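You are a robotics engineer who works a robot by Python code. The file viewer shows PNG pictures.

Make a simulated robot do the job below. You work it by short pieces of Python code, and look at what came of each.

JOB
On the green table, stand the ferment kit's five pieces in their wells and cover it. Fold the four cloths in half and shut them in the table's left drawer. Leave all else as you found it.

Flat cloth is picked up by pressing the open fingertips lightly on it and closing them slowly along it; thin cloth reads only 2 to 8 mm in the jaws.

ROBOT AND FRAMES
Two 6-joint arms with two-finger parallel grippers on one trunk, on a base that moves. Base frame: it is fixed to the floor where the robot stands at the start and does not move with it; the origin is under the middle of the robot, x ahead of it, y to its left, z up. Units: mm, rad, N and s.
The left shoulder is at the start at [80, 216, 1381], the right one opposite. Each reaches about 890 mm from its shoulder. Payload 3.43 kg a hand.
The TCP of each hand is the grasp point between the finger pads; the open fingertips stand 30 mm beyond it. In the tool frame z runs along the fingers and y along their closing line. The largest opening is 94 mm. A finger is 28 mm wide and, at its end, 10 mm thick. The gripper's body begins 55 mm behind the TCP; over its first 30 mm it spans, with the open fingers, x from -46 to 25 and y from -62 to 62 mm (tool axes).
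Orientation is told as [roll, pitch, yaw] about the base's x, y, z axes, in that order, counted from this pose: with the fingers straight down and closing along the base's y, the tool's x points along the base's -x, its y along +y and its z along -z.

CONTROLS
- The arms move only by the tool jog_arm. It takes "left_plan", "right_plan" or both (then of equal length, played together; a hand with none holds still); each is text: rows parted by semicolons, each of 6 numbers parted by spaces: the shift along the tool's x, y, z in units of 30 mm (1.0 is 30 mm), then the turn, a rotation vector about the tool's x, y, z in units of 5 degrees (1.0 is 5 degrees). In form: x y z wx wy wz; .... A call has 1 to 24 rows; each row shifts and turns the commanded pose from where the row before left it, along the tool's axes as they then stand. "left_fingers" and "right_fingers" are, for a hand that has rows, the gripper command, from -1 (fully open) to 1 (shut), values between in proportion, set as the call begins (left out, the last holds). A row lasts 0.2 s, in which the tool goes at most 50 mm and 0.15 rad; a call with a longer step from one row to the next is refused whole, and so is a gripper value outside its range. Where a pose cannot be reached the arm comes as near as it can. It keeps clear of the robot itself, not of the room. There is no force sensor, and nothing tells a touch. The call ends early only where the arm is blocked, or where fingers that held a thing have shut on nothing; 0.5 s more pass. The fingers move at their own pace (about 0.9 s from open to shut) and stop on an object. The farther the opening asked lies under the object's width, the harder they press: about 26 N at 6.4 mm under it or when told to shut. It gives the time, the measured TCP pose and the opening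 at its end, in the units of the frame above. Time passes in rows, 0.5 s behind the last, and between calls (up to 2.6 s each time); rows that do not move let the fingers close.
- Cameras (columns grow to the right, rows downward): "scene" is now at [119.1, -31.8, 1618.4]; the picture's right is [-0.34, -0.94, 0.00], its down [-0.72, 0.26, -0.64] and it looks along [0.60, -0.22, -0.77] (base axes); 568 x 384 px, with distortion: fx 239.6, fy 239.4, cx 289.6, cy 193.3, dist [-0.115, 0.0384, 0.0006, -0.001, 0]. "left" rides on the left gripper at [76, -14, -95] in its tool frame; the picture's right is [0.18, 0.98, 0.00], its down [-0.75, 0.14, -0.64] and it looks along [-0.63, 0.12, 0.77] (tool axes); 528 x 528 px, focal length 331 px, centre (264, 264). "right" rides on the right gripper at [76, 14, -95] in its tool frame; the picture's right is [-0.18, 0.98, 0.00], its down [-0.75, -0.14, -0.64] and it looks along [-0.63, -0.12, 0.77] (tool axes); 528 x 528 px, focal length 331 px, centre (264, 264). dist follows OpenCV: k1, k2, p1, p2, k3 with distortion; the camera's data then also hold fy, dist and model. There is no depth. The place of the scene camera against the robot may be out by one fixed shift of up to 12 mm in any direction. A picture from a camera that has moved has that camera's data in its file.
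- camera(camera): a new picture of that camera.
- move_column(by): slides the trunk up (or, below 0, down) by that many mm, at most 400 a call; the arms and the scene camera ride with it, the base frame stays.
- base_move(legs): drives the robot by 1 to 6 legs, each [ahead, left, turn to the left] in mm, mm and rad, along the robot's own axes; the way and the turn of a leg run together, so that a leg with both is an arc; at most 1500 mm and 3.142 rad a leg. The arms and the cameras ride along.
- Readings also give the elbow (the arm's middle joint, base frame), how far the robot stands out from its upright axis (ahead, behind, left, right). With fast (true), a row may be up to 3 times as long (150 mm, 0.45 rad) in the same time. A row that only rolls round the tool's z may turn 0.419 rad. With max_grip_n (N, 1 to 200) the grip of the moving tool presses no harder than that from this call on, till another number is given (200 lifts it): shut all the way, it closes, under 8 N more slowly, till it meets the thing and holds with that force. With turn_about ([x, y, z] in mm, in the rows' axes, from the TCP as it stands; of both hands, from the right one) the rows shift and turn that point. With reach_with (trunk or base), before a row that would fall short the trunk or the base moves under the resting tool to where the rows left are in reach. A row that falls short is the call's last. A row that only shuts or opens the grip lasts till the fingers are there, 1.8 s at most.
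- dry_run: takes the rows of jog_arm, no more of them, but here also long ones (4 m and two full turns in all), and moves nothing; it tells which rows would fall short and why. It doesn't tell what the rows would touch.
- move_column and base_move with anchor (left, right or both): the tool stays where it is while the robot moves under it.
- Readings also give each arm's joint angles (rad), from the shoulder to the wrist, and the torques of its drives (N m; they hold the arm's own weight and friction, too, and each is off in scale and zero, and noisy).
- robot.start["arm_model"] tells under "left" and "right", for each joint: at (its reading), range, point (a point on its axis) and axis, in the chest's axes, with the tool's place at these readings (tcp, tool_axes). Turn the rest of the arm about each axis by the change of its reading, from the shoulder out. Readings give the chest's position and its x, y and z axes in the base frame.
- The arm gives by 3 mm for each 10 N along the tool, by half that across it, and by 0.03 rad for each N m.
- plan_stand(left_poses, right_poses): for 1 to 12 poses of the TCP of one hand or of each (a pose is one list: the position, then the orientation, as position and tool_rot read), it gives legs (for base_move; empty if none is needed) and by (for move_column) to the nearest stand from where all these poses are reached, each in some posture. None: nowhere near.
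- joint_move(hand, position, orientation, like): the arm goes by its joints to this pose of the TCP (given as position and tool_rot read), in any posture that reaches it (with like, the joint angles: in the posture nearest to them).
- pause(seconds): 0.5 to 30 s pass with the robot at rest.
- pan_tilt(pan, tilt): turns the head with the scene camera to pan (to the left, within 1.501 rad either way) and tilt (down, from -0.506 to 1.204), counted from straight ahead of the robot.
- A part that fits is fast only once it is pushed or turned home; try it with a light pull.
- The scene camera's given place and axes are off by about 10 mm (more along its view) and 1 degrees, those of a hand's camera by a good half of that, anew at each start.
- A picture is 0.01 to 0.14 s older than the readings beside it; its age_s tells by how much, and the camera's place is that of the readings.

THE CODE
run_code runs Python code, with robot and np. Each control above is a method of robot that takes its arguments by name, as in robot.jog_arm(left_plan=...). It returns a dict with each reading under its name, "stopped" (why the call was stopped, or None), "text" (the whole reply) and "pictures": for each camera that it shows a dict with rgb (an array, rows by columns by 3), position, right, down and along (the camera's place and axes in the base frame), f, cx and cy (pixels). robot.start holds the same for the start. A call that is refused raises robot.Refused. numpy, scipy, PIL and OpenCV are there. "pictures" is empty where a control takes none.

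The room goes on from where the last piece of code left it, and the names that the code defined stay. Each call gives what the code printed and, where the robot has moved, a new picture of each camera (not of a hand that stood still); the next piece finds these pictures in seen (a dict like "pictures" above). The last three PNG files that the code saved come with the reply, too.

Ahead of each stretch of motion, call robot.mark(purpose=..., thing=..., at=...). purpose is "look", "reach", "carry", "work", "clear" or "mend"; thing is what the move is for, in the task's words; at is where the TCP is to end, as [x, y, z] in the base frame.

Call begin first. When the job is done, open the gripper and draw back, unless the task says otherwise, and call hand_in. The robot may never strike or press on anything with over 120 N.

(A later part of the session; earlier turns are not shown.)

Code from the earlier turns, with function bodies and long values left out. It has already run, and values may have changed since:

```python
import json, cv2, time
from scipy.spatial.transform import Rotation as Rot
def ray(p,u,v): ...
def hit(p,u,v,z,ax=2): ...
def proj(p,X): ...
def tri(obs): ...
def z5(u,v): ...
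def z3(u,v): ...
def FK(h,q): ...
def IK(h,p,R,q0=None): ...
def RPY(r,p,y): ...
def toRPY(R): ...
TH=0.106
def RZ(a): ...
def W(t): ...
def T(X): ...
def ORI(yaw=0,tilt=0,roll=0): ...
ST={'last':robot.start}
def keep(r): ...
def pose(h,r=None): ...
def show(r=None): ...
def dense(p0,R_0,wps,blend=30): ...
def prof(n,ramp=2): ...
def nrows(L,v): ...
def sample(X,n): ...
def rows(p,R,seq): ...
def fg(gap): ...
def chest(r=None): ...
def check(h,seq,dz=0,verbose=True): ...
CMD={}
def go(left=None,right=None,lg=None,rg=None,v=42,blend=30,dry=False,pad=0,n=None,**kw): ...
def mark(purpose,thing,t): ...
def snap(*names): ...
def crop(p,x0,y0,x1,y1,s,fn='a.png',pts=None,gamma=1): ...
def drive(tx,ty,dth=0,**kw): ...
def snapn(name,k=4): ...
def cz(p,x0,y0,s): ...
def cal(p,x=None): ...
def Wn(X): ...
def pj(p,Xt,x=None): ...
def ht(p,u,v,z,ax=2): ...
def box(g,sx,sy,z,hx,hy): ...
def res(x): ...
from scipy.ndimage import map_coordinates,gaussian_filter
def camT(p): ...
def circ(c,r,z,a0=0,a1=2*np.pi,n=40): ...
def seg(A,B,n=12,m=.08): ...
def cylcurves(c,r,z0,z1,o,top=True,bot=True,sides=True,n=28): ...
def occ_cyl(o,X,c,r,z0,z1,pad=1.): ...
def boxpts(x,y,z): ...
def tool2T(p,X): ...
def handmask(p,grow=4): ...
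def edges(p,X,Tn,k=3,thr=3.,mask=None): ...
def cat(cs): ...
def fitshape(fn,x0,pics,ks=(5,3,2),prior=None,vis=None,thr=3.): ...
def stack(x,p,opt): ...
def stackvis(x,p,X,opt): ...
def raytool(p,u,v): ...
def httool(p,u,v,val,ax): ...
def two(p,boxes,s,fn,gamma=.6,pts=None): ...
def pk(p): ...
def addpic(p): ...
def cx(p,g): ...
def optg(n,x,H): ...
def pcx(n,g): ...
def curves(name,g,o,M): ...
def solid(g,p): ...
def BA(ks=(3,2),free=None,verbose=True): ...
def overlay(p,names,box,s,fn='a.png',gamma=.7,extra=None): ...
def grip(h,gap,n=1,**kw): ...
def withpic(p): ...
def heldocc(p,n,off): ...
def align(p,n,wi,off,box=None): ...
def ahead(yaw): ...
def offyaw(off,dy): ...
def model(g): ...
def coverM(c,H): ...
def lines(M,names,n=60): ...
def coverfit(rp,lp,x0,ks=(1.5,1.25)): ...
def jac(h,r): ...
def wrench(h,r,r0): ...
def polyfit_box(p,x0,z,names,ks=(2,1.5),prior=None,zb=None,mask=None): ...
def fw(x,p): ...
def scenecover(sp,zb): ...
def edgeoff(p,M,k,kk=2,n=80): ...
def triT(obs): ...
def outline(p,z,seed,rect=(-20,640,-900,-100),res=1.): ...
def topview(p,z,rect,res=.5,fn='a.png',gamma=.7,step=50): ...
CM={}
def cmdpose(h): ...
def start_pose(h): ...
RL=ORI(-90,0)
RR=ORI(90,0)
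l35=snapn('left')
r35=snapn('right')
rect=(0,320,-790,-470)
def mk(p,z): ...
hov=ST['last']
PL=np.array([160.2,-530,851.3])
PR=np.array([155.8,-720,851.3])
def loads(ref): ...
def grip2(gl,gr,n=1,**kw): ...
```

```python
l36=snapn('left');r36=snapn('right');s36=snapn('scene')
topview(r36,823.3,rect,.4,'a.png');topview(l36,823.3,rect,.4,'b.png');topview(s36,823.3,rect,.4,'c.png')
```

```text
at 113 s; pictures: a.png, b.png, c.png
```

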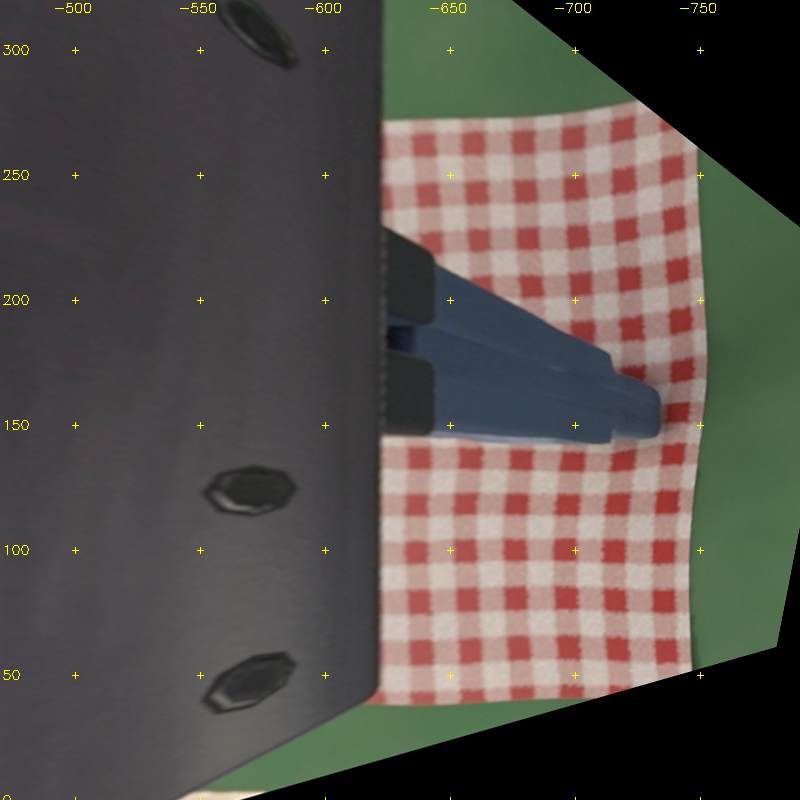

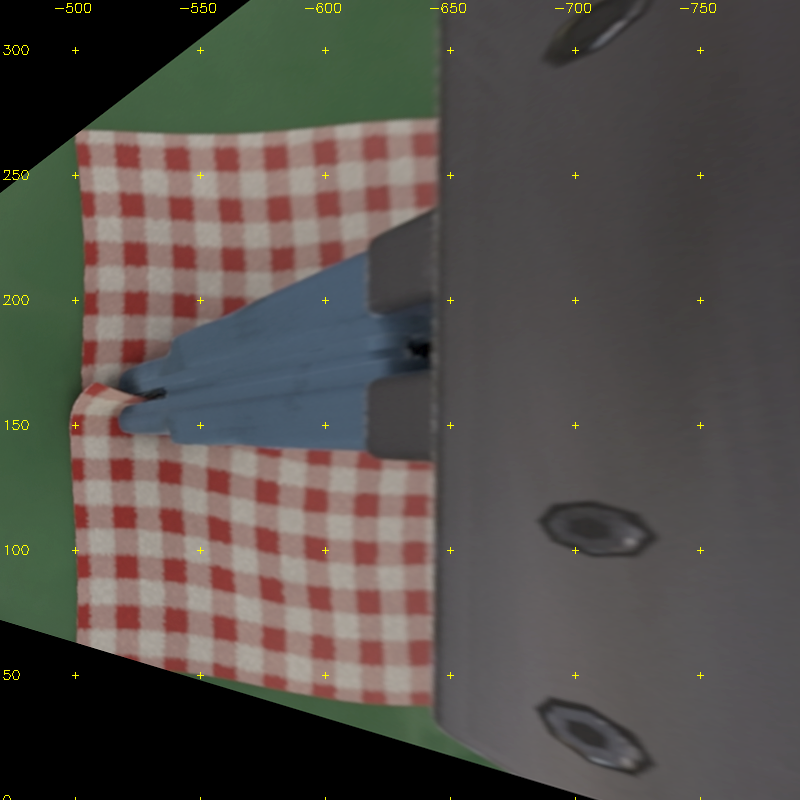

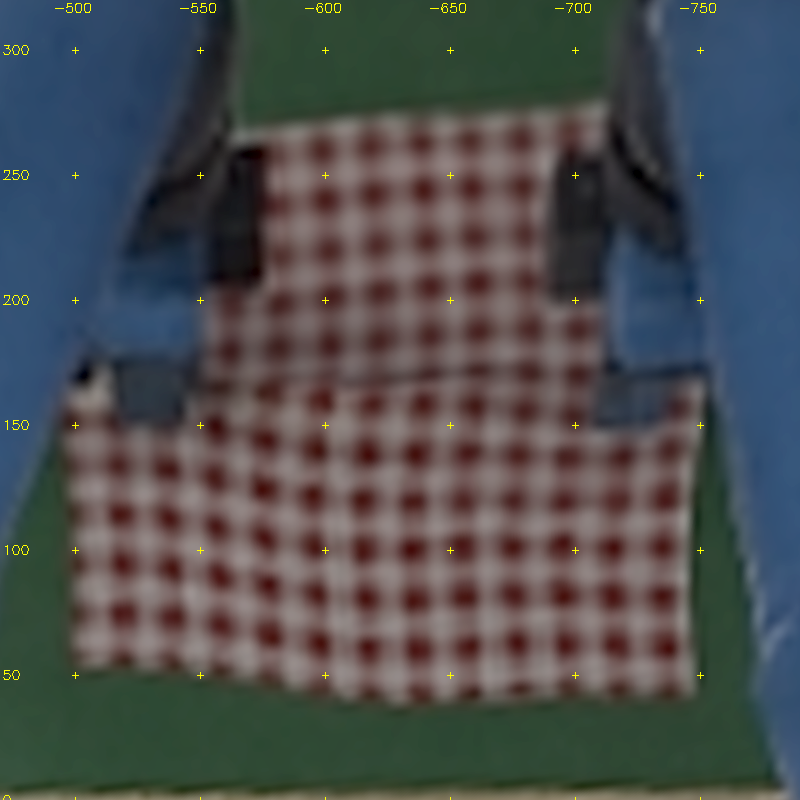

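```python
PR=np.array([160.5,-719,849.8])
mark('mend','red checked cloth',PR)
c=T(CM['right'][0])
go(right=[(c+[2,0,12],RR)],n=2);CM['right']=CMD['right']
go(right=[(PR+[0,0,13],RR)],n=3,rg=50);CM['right']=CMD['right']
go(right=[(PR,RR)],n=3);CM['right']=CMD['right'];show();loads(hov)
r37=snapn('right',2)
grip('right',0,max_grip_n=7);show();loads(hov)
```

```text
t 116.4 stopped None base [381.6, -614.6, 0.104] chest z 1426.0
  left T [ 158.7  -530.17  853.9 ] yaw,tilt,roll [-90.07  -0.11   0.29] gap 2.3 q [-0.318, 0.648, 0.0, 0.719, -0.003, -1.363, -1.257] tq [0.48, 17.39, -0.51, 5.92, -0.28, -0.48, 0.0]
  right T [ 158.97 -719.46  853.1 ] yaw,tilt,roll [89.9 -0.   0. ] gap 50.5 q [-0.133, 0.543, 0.0, 0.901, 0.0, -1.443, -1.435] tq [0.15, 16.05, -0.05, 5.05, 0.0, 0.32, 0.13]
left F [-2.56 -0.65  3.8 ] dz 2.6 z 853.9 gap 2.3
right F [0.62 0.39 4.41] dz 3.3 z 853.1 gap 50.5
t 120.8 stopped None base [381.7, -614.6, 0.104] chest z 1425.8
  left T [ 158.89 -530.29  853.9 ] yaw,tilt,roll [-90.07  -0.11   0.11] gap 2.3 q [-0.318, 0.646, 0.0, 0.721, -0.002, -1.367, -1.255] tq [0.29, 16.99, -0.54, 6.38, -0.39, -0.2, -0.04]
  right T [ 160.53 -719.02  853.1 ] yaw,tilt,roll [89.9  -0.11 -0.29] gap 1.9 q [-0.134, 0.543, 0.0, 0.902, -0.003, -1.44, -1.433] tq [0.0, 15.35, -0.02, 4.53, -0.02, -0.08, 0.11]
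left F [ 2.71 -2.09  1.4 ] dz 2.6 z 853.9 gap 2.3
right F [1.05 0.2  4.7 ] dz 3.3 z 853.1 gap 1.9
at 121 s; pictures: scene, right
```

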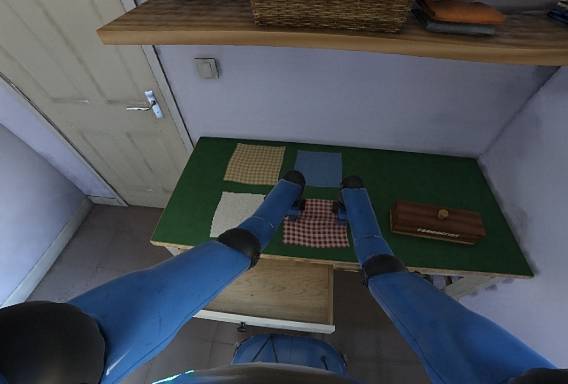

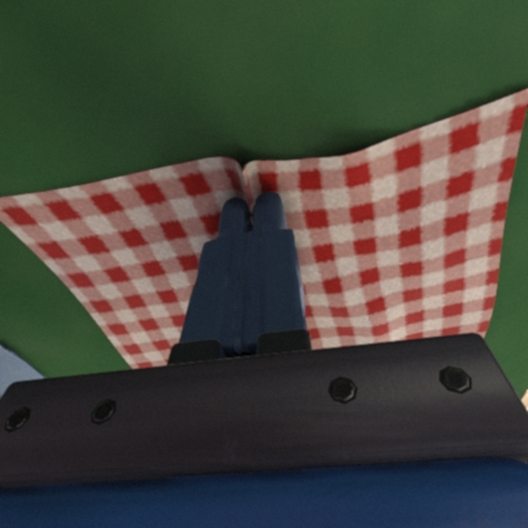

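```python
r38=snapn('right',2);topview(r38,823.3,rect,.4,'a.png')
mark('work','fold the red checked cloth',[150,-530,985])
cl=T(CM['left'][0]);cr=T(CM['right'][0])
go(left=[([158,-530,880],RL),([150,-530,985],RL)],right=[([158,-719,880],RR),([150,-719,985],RR)],lg=0,rg=0,v=20,max_grip_n=20);CM.clear();show()
l39=snapn('left',2);r39=snapn('right',2);s39=snapn('scene');crop(s39,250,150,390,280,8,'b.png',gamma=.65)
```

```text
t 123.1 stopped None base [381.6, -614.6, 0.104] chest z 1425.9
  left T [ 149.42 -530.39  985.7 ] yaw,tilt,roll [-90.07  -0.11   0.23] gap 1.9 q [-0.325, 0.569, 0.0, 1.278, -0.003, -1.843, -1.251] tq [0.27, 19.05, -0.96, 7.13, -0.16, -0.07, -0.06]
  right T [ 148.8  -719.58  986.1 ] yaw,tilt,roll [89.95 -0.11 -0.11] gap 1.9 q [-0.136, 0.496, 0.0, 1.401, -0.002, -1.895, -1.431] tq [0.03, 18.38, -0.03, 5.96, -0.03, 0.02, 0.1]
at 124 s; pictures: scene, right, left, a.png, b.png
```

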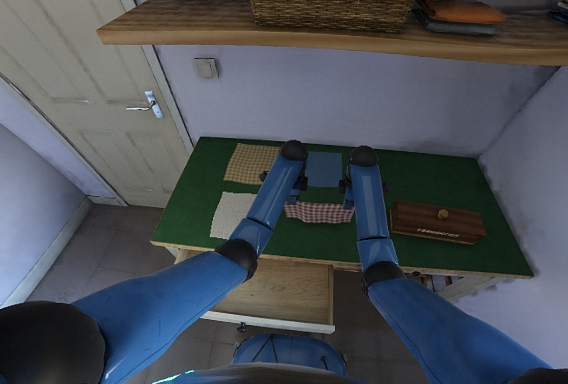

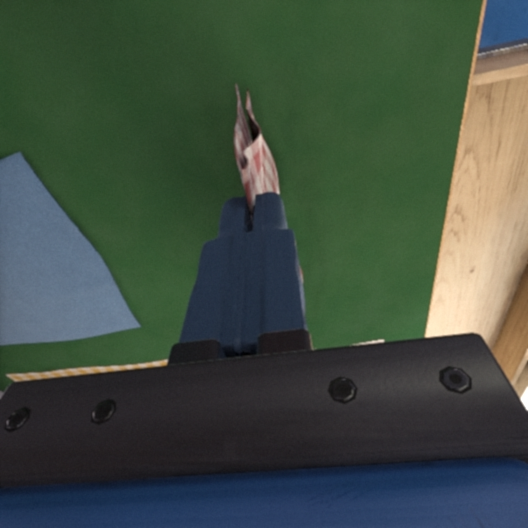

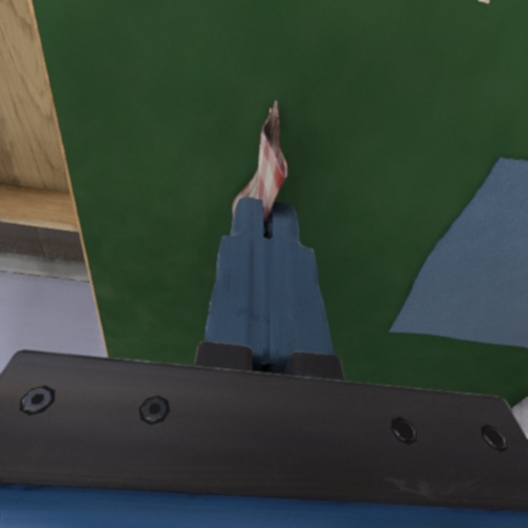

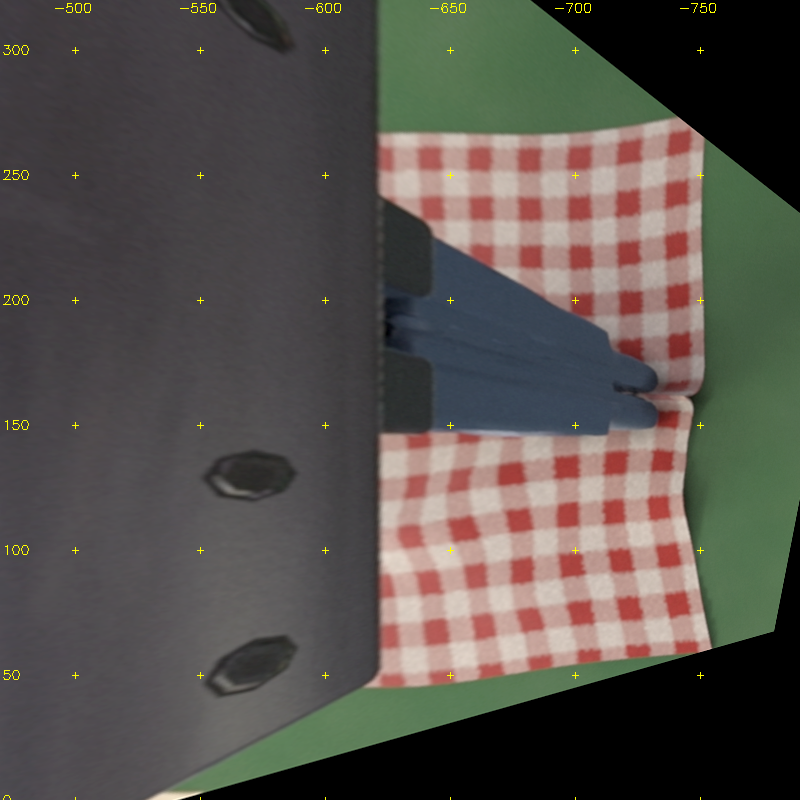

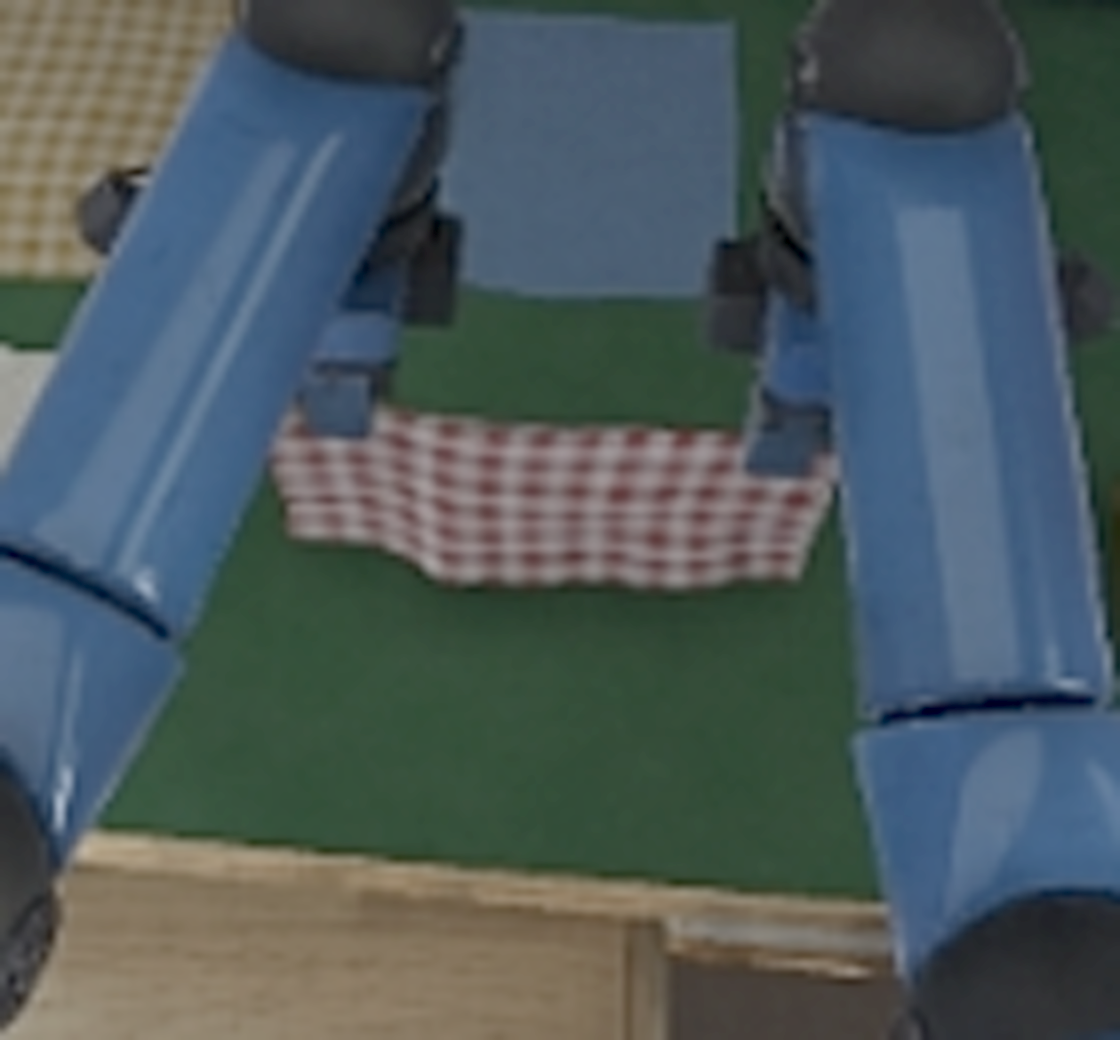

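```python
def both(path,yl,yr,**kw):
    "path of (x, y-shift, z) for both hands"
    return go(left=[([x,yl+dy,z],RL) for x,dy,z in path],right=[([x,yr+dy,z],RR) for x,dy,z in path],**kw)
path=[(45,50,964),(-26,80,935),(-28,80,846)]
sq=both(path,-530,-719,dry=True,v=30,blend=22);assert all(check(h,sq[h])[0]<1.5 for h in sq)
mark('carry','folded red cloth into the left drawer',[-130,-450,730])
both(path,-530,-719,v=30,blend=22);show()
l40=snapn('left');r40=snapn('right');s40=snapn('scene')
def stereo(pa,pb,rect,zs,res=1.):
    def mk(p,z):
        q=dict(p);q['rgb']=np.dstack([255*(1-handmask(p,6))]*3).astype(np.uint8);return outline(q,z,None,rect,res)[...,0]>250
    out=[]
    for z in zs:
        a_=outline(pa,z,None,rect,res)[...,1].astype(float);b_=outline(pb,z,None,rect,res)[...,1].astype(float);m=mk(pa,z)&mk(pb,z)
        a_=gaussian_filter(a_,1)-gaussian_filter(a_,6);b_=gaussian_filter(b_,1)-gaussian_filter(b_,6);m=cv2.erode(m.astype(np.uint8),np.ones((13,13),np.uint8))>0
        out.append((z,int(m.sum()),round(float(np.corrcoef(a_[m],b_[m])[0,1]),2) if m.sum()>50 else None))
    return out
print(stereo(l40,r40,(-170,-60,-650,-440),range(680,712,2)))
```

```text
rows 12
left worst 0.0 q end [-0.27 -0.02  0.    1.67 -0.   -1.65 -1.31] max dq 0.11922069880527197
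right worst 0.0 q end [-0.42  0.03  0.    1.61 -0.   -1.64 -1.15] max dq 0.09181274057316058
every row is in reach
t 126.8 stopped None base [381.6, -614.6, 0.104] chest z 1425.9
  left T [ -28.68 -450.09  846.4 ] yaw,tilt,roll [-90.07  -0.    -0.17] gap 1.9 q [-0.265, -0.021, 0.0, 1.672, 0.002, -1.655, -1.309] tq [-0.05, 9.03, -0.68, 7.7, -0.1, -0.13, -0.02]
  right T [ -28.19 -638.3   845.6 ] yaw,tilt,roll [89.95  0.29  0.11] gap 1.9 q [-0.421, 0.035, 0.0, 1.607, 0.005, -1.641, -1.147] tq [-0.17, 9.51, 0.0, 6.87, -0.05, 0.15, 0.13]
[(680, 19775, 0.27), (682, 19747, 0.41), (684, 19698, 0.6), (686, 19671, 0.82), (688, 19658, 0.95), (690, 19592, 0.84), (692, 19560, 0.61), (694, 19507, 0.4), (696, 19479, 0.27), (698, 19444, 0.18), (700, 19403, 0.14), (702, 19358, 0.12), (704, 19344, 0.12), (706, 19310, 0.15), (708, 19286, 0.21), (710, 19258, 0.26)]
at 127 s; pictures: scene, right, left
```

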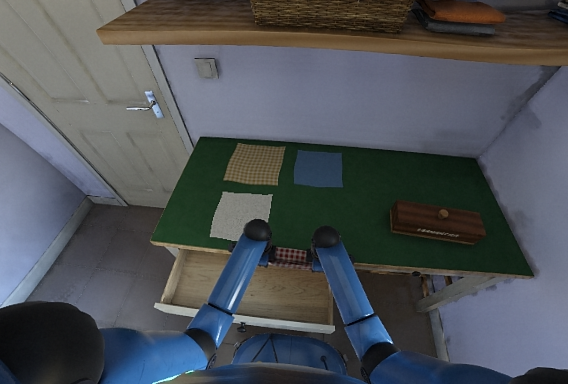

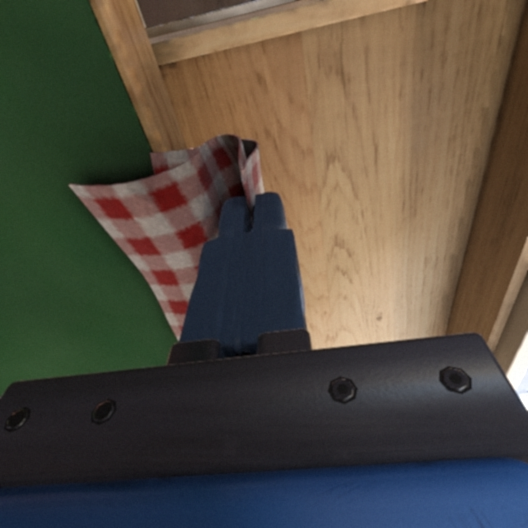

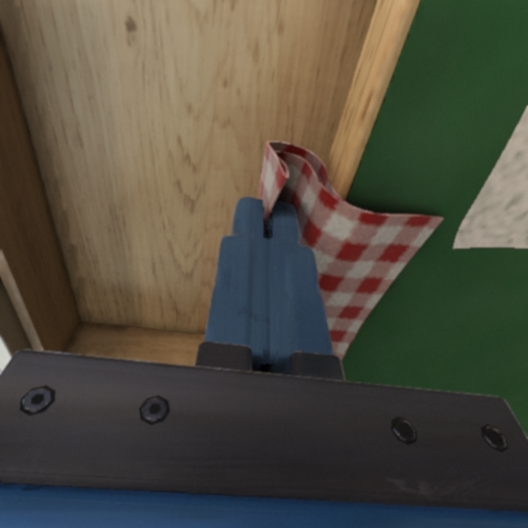

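```python
YL,YR=-450,-639
path=[(-90,0,866),(-172,0,850)]
sq=both(path,YL,YR,dry=True,v=26,blend=22);assert all(check(h,sq[h])[0]<1.5 for h in sq)
mark('carry','folded red cloth into the left drawer',[-70,-450,726])
both(path,YL,YR,v=26,blend=22);show()
l41=snapn('left',2);r41=snapn('right',2);s41=snapn('scene',2)
```

```text
rows 8
left worst 0.0 q end [-0.44 -0.39  0.    2.01 -0.   -1.62 -1.13] max dq 0.08848942439009777
right worst 0.0 q end [-0.66 -0.31  0.    1.95 -0.   -1.64 -0.9 ] max dq 0.08912177712448832
every row is in reach
t 129.0 stopped None base [381.7, -614.6, 0.104] chest z 1425.9
  left T [-171.93 -450.54  850.1 ] yaw,tilt,roll [-90.07  -0.    -0.17] gap 1.9 q [-0.442, -0.393, 0.0, 2.012, 0.002, -1.621, -1.133] tq [0.42, 2.46, -0.71, 7.49, -0.01, -0.12, -0.07]
  right T [-172.24 -639.67  850.5 ] yaw,tilt,roll [89.84 -0.17 -0.  ] gap 1.9 q [-0.667, -0.309, 0.0, 1.953, -0.003, -1.646, -0.901] tq [-0.03, 4.03, -0.02, 6.24, 0.02, 0.17, 0.07]
at 131 s; pictures: scene, right, left
```

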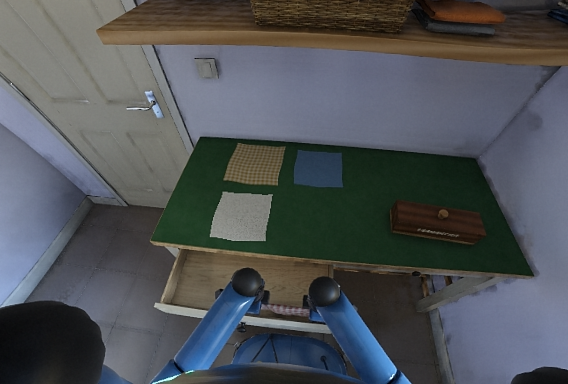

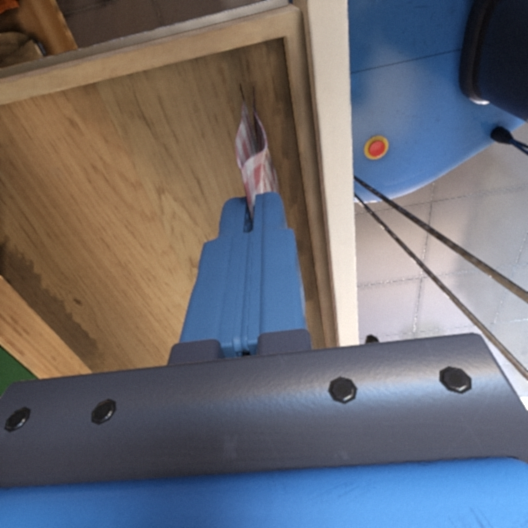

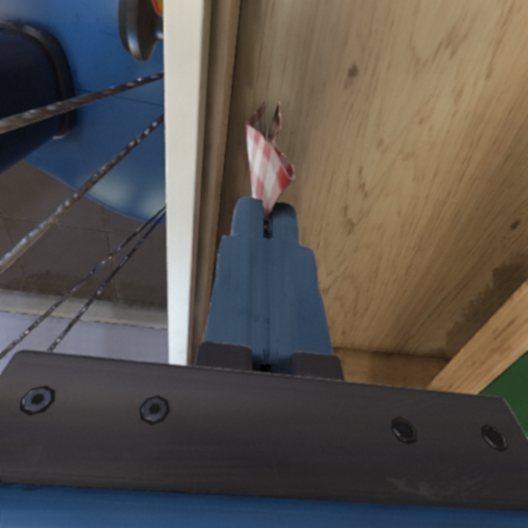

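```python
print('inner front wall',ht(r41,284,38,765),ht(r41,300,200,765),'panel',ht(r41,303,10,778),ht(r41,349,10,778),'right wall',ht(r41,100,88,765))
path=[(-22,0,846)]
mark('carry','folded red cloth into the left drawer',[-130,-450,726])
both(path,YL,YR,v=20);show()
l42=snapn('left',2);r42=snapn('right',2)
```

```text
inner front wall [-195.32 -698.6   765.  ] [-192.24 -616.1   765.  ] panel [-203.91 -707.6   778.  ] [-221.91 -704.07  778.  ] right wall [-103.47 -695.78  765.  ]
t 133.0 stopped None base [381.6, -614.6, 0.104] chest z 1425.9
  left T [ -22.05 -449.19  846.7 ] yaw,tilt,roll [-89.55   0.11   0.29] gap 1.9 q [-0.258, -0.007, 0.0, 1.658, 0.0, -1.646, -1.307] tq [-0.13, 8.75, -0.66, 7.85, -0.15, -0.15, 0.05]
  right T [ -22.   -637.75  845.6 ] yaw,tilt,roll [90.36 -0.23 -0.29] gap 1.9 q [-0.421, 0.049, 0.0, 1.59, -0.005, -1.635, -1.155] tq [-0.39, 9.81, 0.02, 6.98, -0.08, 0.14, 0.13]
at 134 s; pictures: scene, right, left
```

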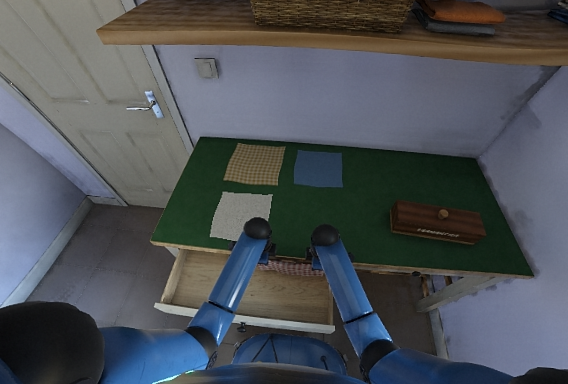

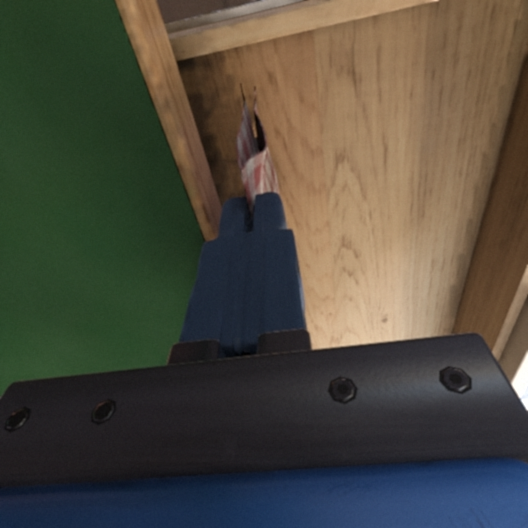

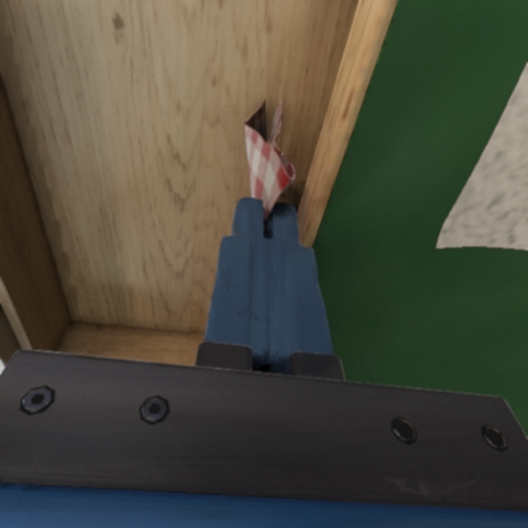

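```python
path=[(-24,0,826),(-60,0,798),(-133,0,728)]
both(path,YL,YR,v=16,blend=6);show()
l43=snapn('left',2);r43=snapn('right',2);s43=snapn('scene',2)
rectd=(-230,30,-720,-380);topview(r43,690,rectd,.4,'a.png');topview(l43,690,rectd,.4,'b.png')
```

```text
t 136.6 stopped None base [381.6, -614.6, 0.104] chest z 1425.9
  left T [-133.63 -449.69  728.4 ] yaw,tilt,roll [-90.07   0.11  -0.23] gap 1.9 q [-0.374, -0.218, 0.0, 1.484, 0.002, -1.269, -1.203] tq [-0.34, 4.16, -0.66, 6.35, -0.06, 0.0, -0.03]
  right T [-133.   -638.51  729.2 ] yaw,tilt,roll [89.95  0.29  0.17] gap 1.9 q [-0.574, -0.147, 0.0, 1.422, 0.007, -1.276, -0.995] tq [0.26, 5.91, 0.14, 5.51, 0.03, 0.12, 0.05]
at 137 s; pictures: scene, right, left, a.png, b.png
```

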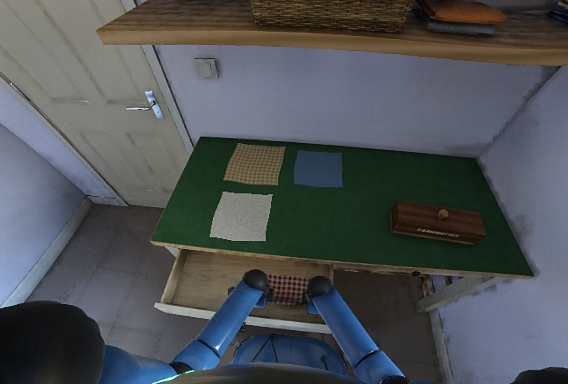

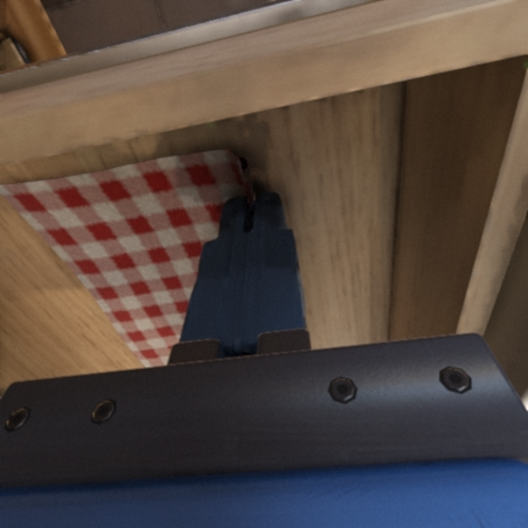

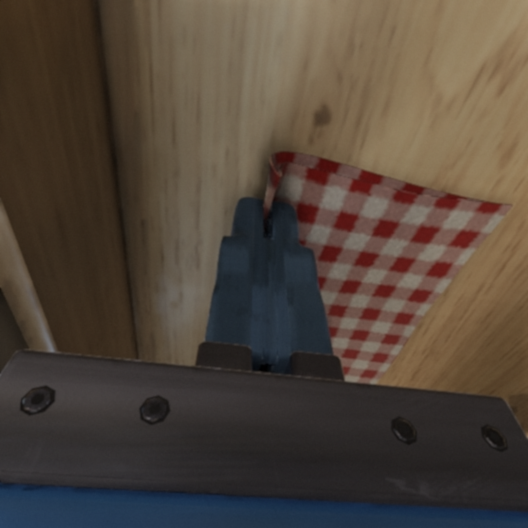

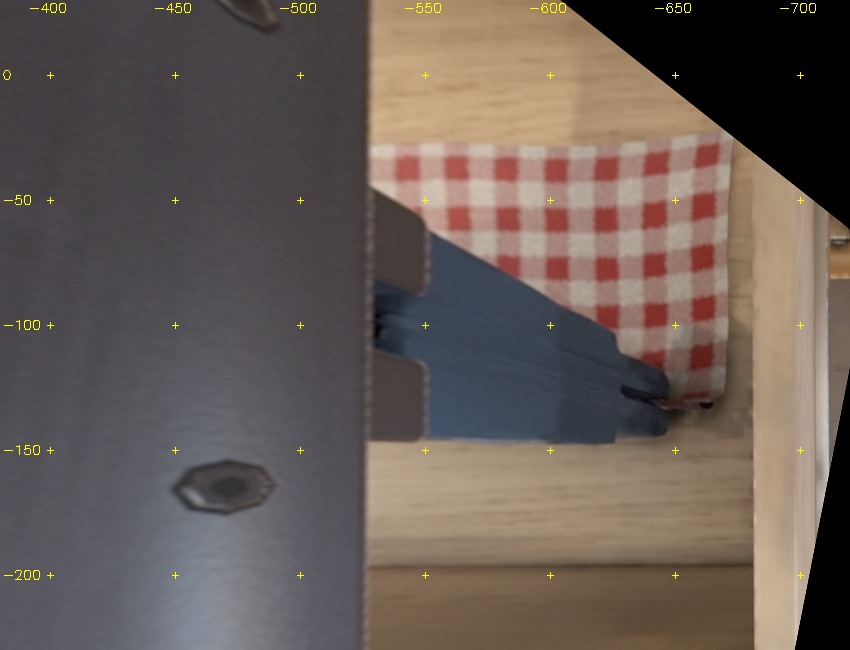

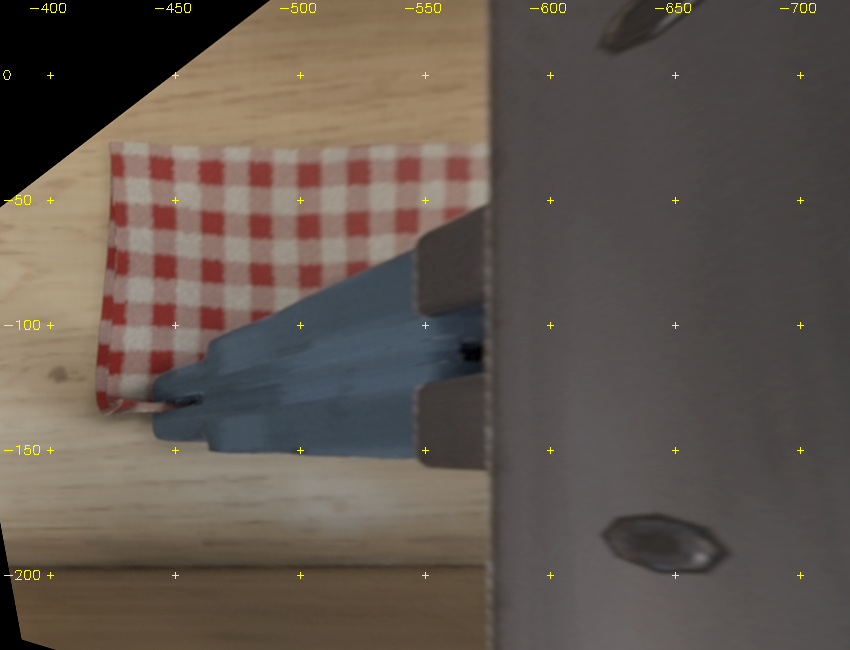

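```python
mark('clear','folded red cloth',[-140,-450,800])
grip2(18,18)
both([(-146,0,731),(-156,0,741),(-152,0,775),(-135,0,810)],YL,YR,v=14,blend=5);show()
l44=snapn('left',2);r44=snapn('right',2);s44=snapn('scene',2)
topview(r44,690,rectd,.4,'a.png');topview(l44,690,rectd,.4,'b.png')
```

```text
t 139.6 stopped None base [381.6, -614.6, 0.104] chest z 1425.9
  left T [-135.27 -450.01  810.5 ] yaw,tilt,roll [-90.18  -0.     0.17] gap 17.9 q [-0.379, -0.291, 0.0, 1.813, -0.002, -1.517, -1.196] tq [0.37, 3.92, -0.52, 7.6, -0.08, -0.11, -0.05]
  right T [-135.24 -638.78  810.4 ] yaw,tilt,roll [89.95 -0.23  0.17] gap 17.9 q [-0.583, -0.213, 0.0, 1.747, -0.002, -1.539, -0.984] tq [0.13, 5.5, -0.09, 5.99, -0.08, 0.03, 0.12]
at 140 s; pictures: scene, right, left, a.png, b.png
```

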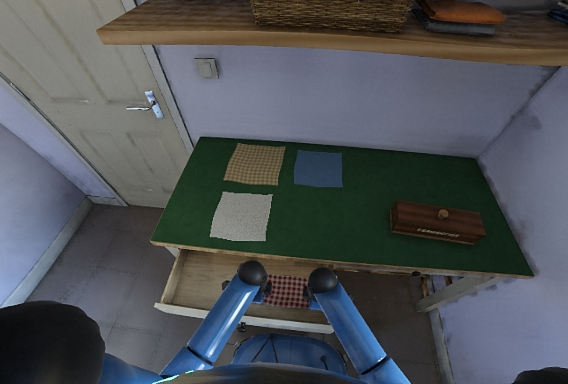

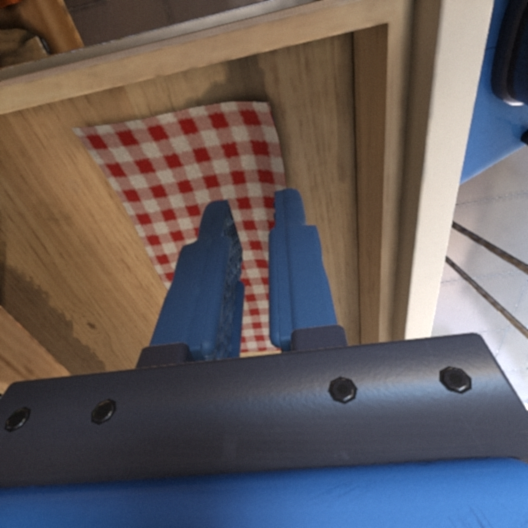

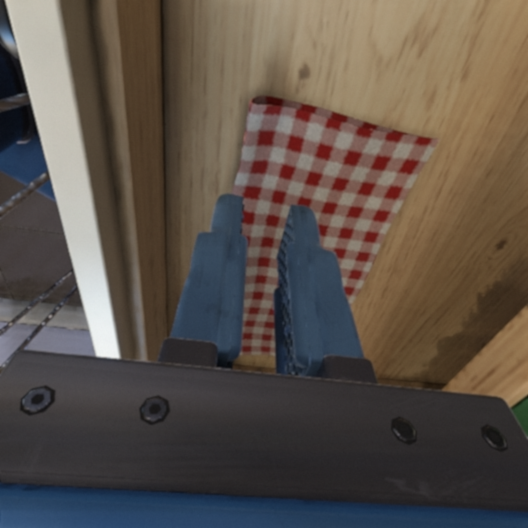

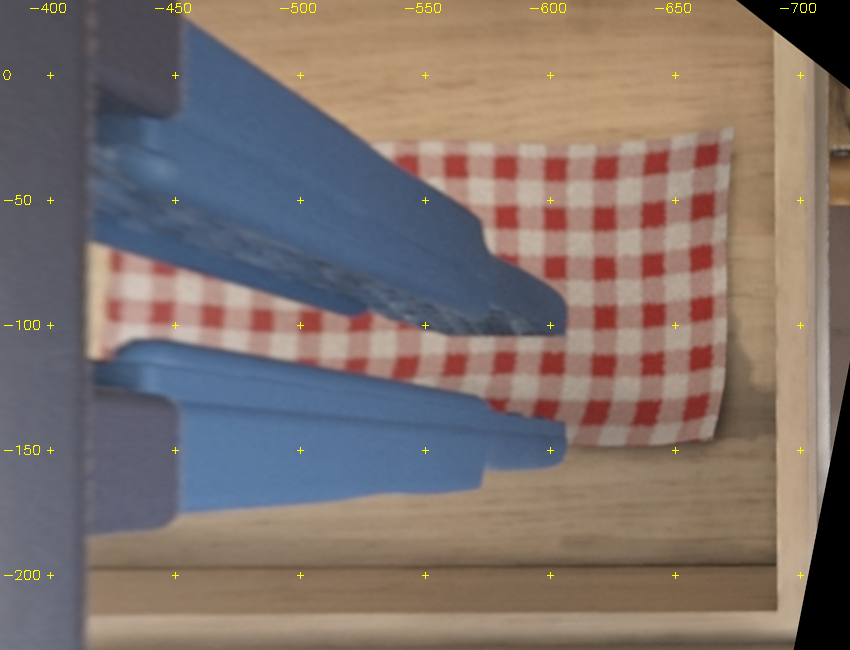

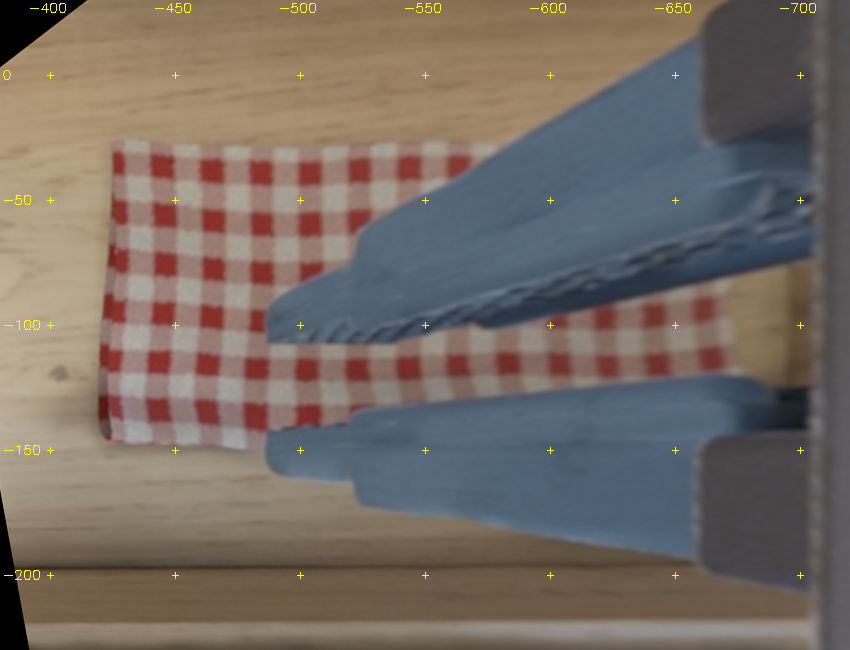

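```python
def lean(R,deg): return RZ(TH)@Rot.from_euler('y',-np.radians(deg)).as_matrix()@RZ(-TH)@R
def both2(path,yl,yr,**kw):
    "path of (x, y-shift, z, lean); yl, yr may be lists, one for each point"
    yl=yl if isinstance(yl,list) else [yl]*len(path);yr=yr if isinstance(yr,list) else [yr]*len(path)
    return go(left=[([x,y+dy,z],lean(RL,a)) for (x,dy,z,a),y in zip(path,yl)],right=[([x,y+dy,z],lean(RR,a)) for (x,dy,z,a),y in zip(path,yr)],**kw)
LE=38
path=[(-90,0,890,3),(80,0,975,20),(300,0,1020,LE)];yl=[-460,-505,-541];yr=[-645,-680,-709]
sq=both2(path,yl,yr,dry=True,v=44,blend=40)
for h,y,R in(('left',-541,RL),('right',-709,RR)):
    seq=[(W([x,y,z]),lean(R,LE)) for x,z in((300,890),(345,870),(345,848),(250,848),(150,848),(75,848))]+[(W([120,y,885]),lean(R,15)),(W([176,y,885]),R),(W([176,y,850]),R)]
    e_,qs=check(h,seq,dz=-130);print(h,e_);print(np.array(qs))
```

```text
rows 14
left worst 0.0 q end [-0.33  0.65  0.    1.1  -0.22 -1.12 -1.21] max dq 0.15909165338436804
right worst 0.0 q end [-0.15  0.57  0.    1.24 -0.1  -1.16 -1.41] max dq 0.1359395779917838
every row is in reach
left 2.283585121682039e-12
[[-0.33  0.65  0.    1.1  -0.22 -1.12 -1.21]
 [-0.3   0.85  0.    0.67 -0.24 -0.89 -1.18]
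 [-0.3   0.89  0.    0.53 -0.26 -0.79 -1.15]
 [-0.36  0.49  0.    1.25 -0.24 -1.12 -1.18]
 [-0.44  0.22  0.    1.65 -0.28 -1.27 -1.13]
 [-0.53  0.04  0.    1.88 -0.32 -1.34 -1.07]
 [-0.4   0.38  0.    1.66 -0.1  -1.79 -1.21]
 [-0.33  0.68  0.    1.18 -0.   -1.85 -1.25]
 [-0.33  0.66  0.    1.09 -0.   -1.75 -1.25]]
right 1.605228201384283e-11
[[-0.15  0.57  0.    1.24 -0.1  -1.16 -1.41]
 [-0.14  0.73  0.    0.89 -0.1  -0.97 -1.4 ]
 [-0.14  0.74  0.    0.8  -0.11 -0.89 -1.39]
 [-0.16  0.41  0.    1.38 -0.11 -1.13 -1.39]
 [-0.2   0.13  0.    1.77 -0.13 -1.25 -1.36]
 [-0.25 -0.06  0.    2.   -0.16 -1.29 -1.32]
 [-0.18  0.3   0.    1.77 -0.05 -1.82 -1.4 ]
 [-0.15  0.6   0.    1.31  0.   -1.91 -1.42]
 [-0.15  0.58  0.    1.24  0.   -1.82 -1.42]]
at 140 s; pictures: scene
```

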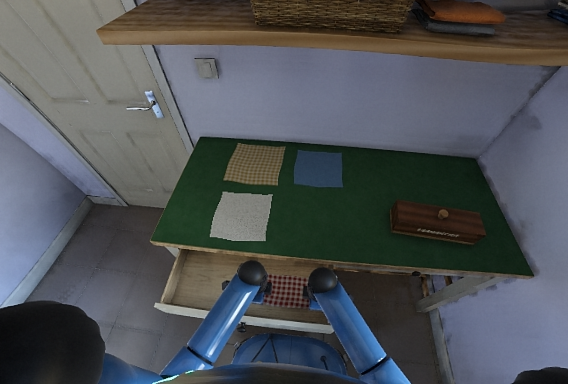

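```python
mark('reach','blue cloth',[350,-541,856])
path=[(-90,0,890,3),(80,0,975,20),(325,0,1022,LE)]
both2(path,yl,yr,v=44,blend=40)
keep(robot.move_column(by=-130));show()
hov=ST['last'];l45=snapn('left',2);r45=snapn('right',2)
rectb=(300,600,-790,-470);topview(l45,823.3,rectb,.5,'a.png');topview(r45,823.3,rectb,.5,'b.png')
```

```text
t 145.2 stopped None base [381.7, -614.6, 0.104] chest z 1295.4
  left T [ 325.4  -541.87  892.  ] yaw,tilt,roll [-89.95  -0.11  37.82] gap 17.9 q [-0.316, 0.752, 0.0, 0.93, -0.22, -1.058, -1.211] tq [-0.24, 21.69, -0.6, 8.34, -0.42, 0.65, 0.06]
  right T [ 323.31 -710.8   894.2 ] yaw,tilt,roll [ 89.95   0.4  -38.22] gap 17.9 q [-0.138, 0.648, 0.0, 1.124, -0.093, -1.11, -1.415] tq [-0.03, 21.34, 0.11, 6.83, -0.13, 0.87, 0.12]
at 145 s; pictures: scene, right, left, a.png, b.png
```

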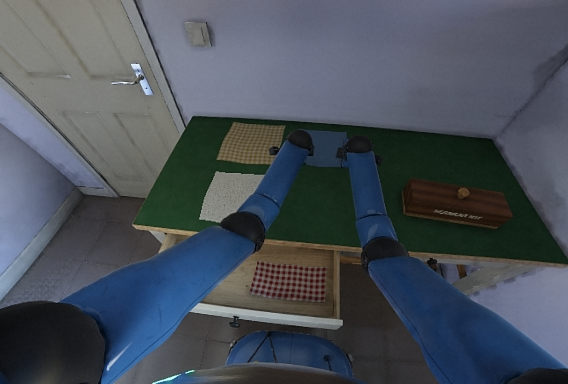

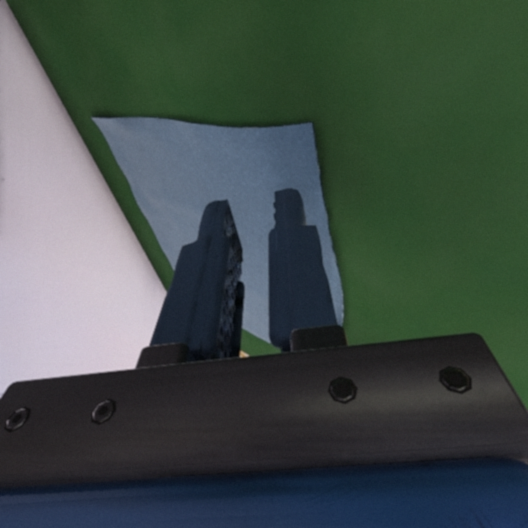

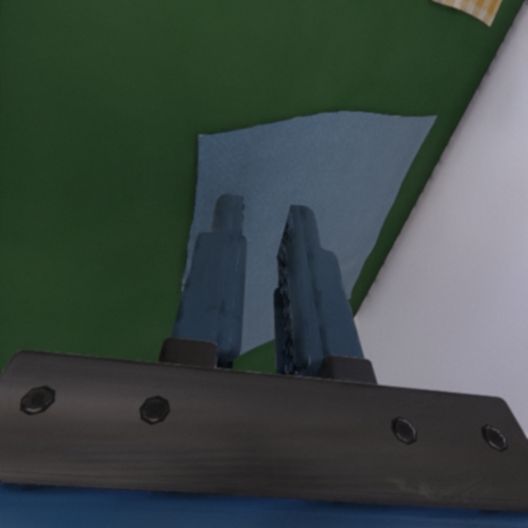

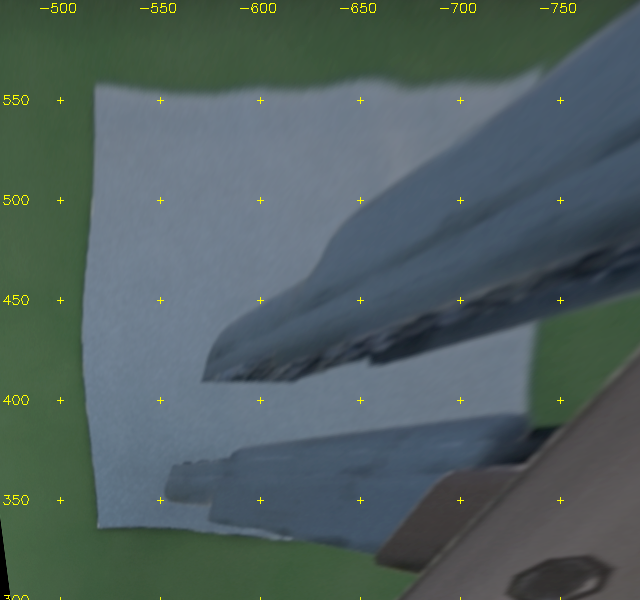

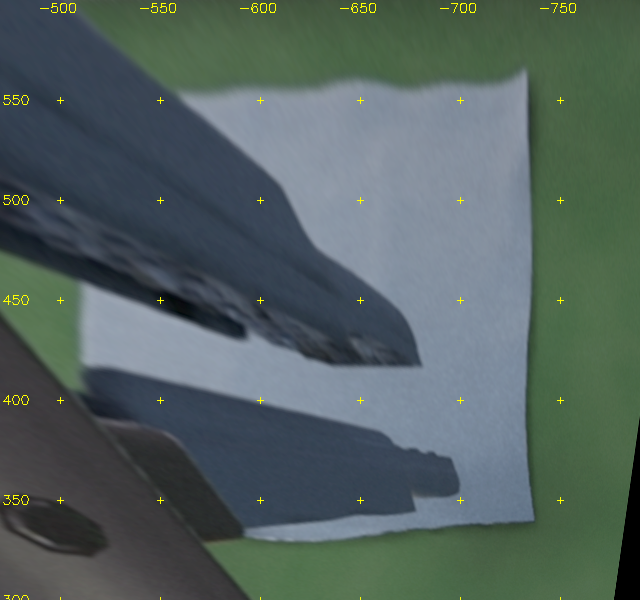

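```python
both2([(349,0,868,LE),(351,0,853,LE)],-542,-709,v=14,blend=6);show();loads(hov)
CM['left']=CMD['left'];CM['right']=CMD['right']
```

```text
t 146.8 stopped None base [381.5, -614.6, 0.104] chest z 1295.7
  left T [ 350.45 -541.72  859.2 ] yaw,tilt,roll [-89.95   0.17  38.67] gap 17.1 q [-0.302, 0.918, 0.0, 0.489, -0.262, -0.775, -1.143] tq [-1.32, 17.61, -0.79, 5.38, 0.13, -0.06, 0.07]
  right T [ 350.19 -708.63  858.4 ] yaw,tilt,roll [ 89.9   -0.17 -38.67] gap 17.1 q [-0.136, 0.768, 0.0, 0.782, -0.117, -0.885, -1.389] tq [-0.65, 17.15, -0.19, 4.3, 0.09, -0.08, 0.19]
left F [-9.36  4.29  9.83] dz 6.2 z 859.2 gap 17.1
right F [ 1.52 -0.88  4.79] dz 5.4 z 858.4 gap 17.1
at 147 s; pictures: scene, right, left
```

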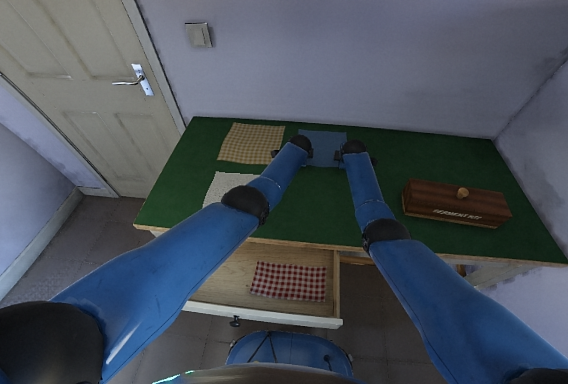

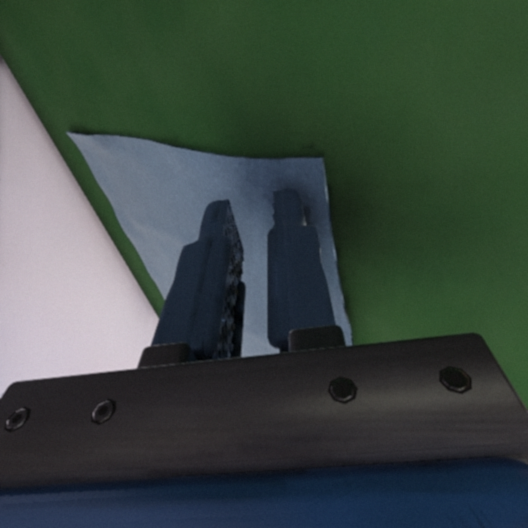

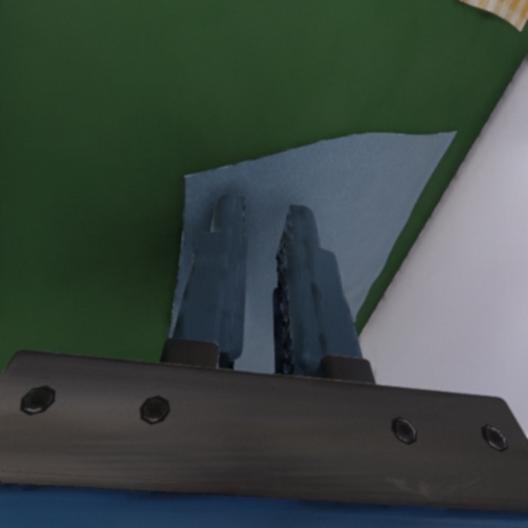

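```python
mark('work','slide the blue cloth within reach',[78,-542,858])
both2([(320,0,854.5,LE),(78,0,855.3,LE)],-542,-709,v=20,blend=6);CM['left']=CMD['left'];CM['right']=CMD['right'];show()
s46=snapn('scene',2)
```

```text
t 150.3 stopped None base [381.7, -614.6, 0.104] chest z 1295.4
  left T [  81.57 -542.37  858.8 ] yaw,tilt,roll [-90.07   0.11  39.02] gap 16.0 q [-0.524, 0.058, 0.0, 1.89, -0.325, -1.347, -1.075] tq [-0.65, 4.29, -0.71, 4.43, 0.5, -1.3, 0.01]
  right T [  81.36 -708.89  858.2 ] yaw,tilt,roll [ 89.95  -0.23 -39.02] gap 16.3 q [-0.251, -0.049, 0.0, 2.007, -0.168, -1.299, -1.328] tq [-0.03, 2.27, 0.08, 3.18, 0.18, -1.25, 0.08]
at 150 s; pictures: scene, right, left
```

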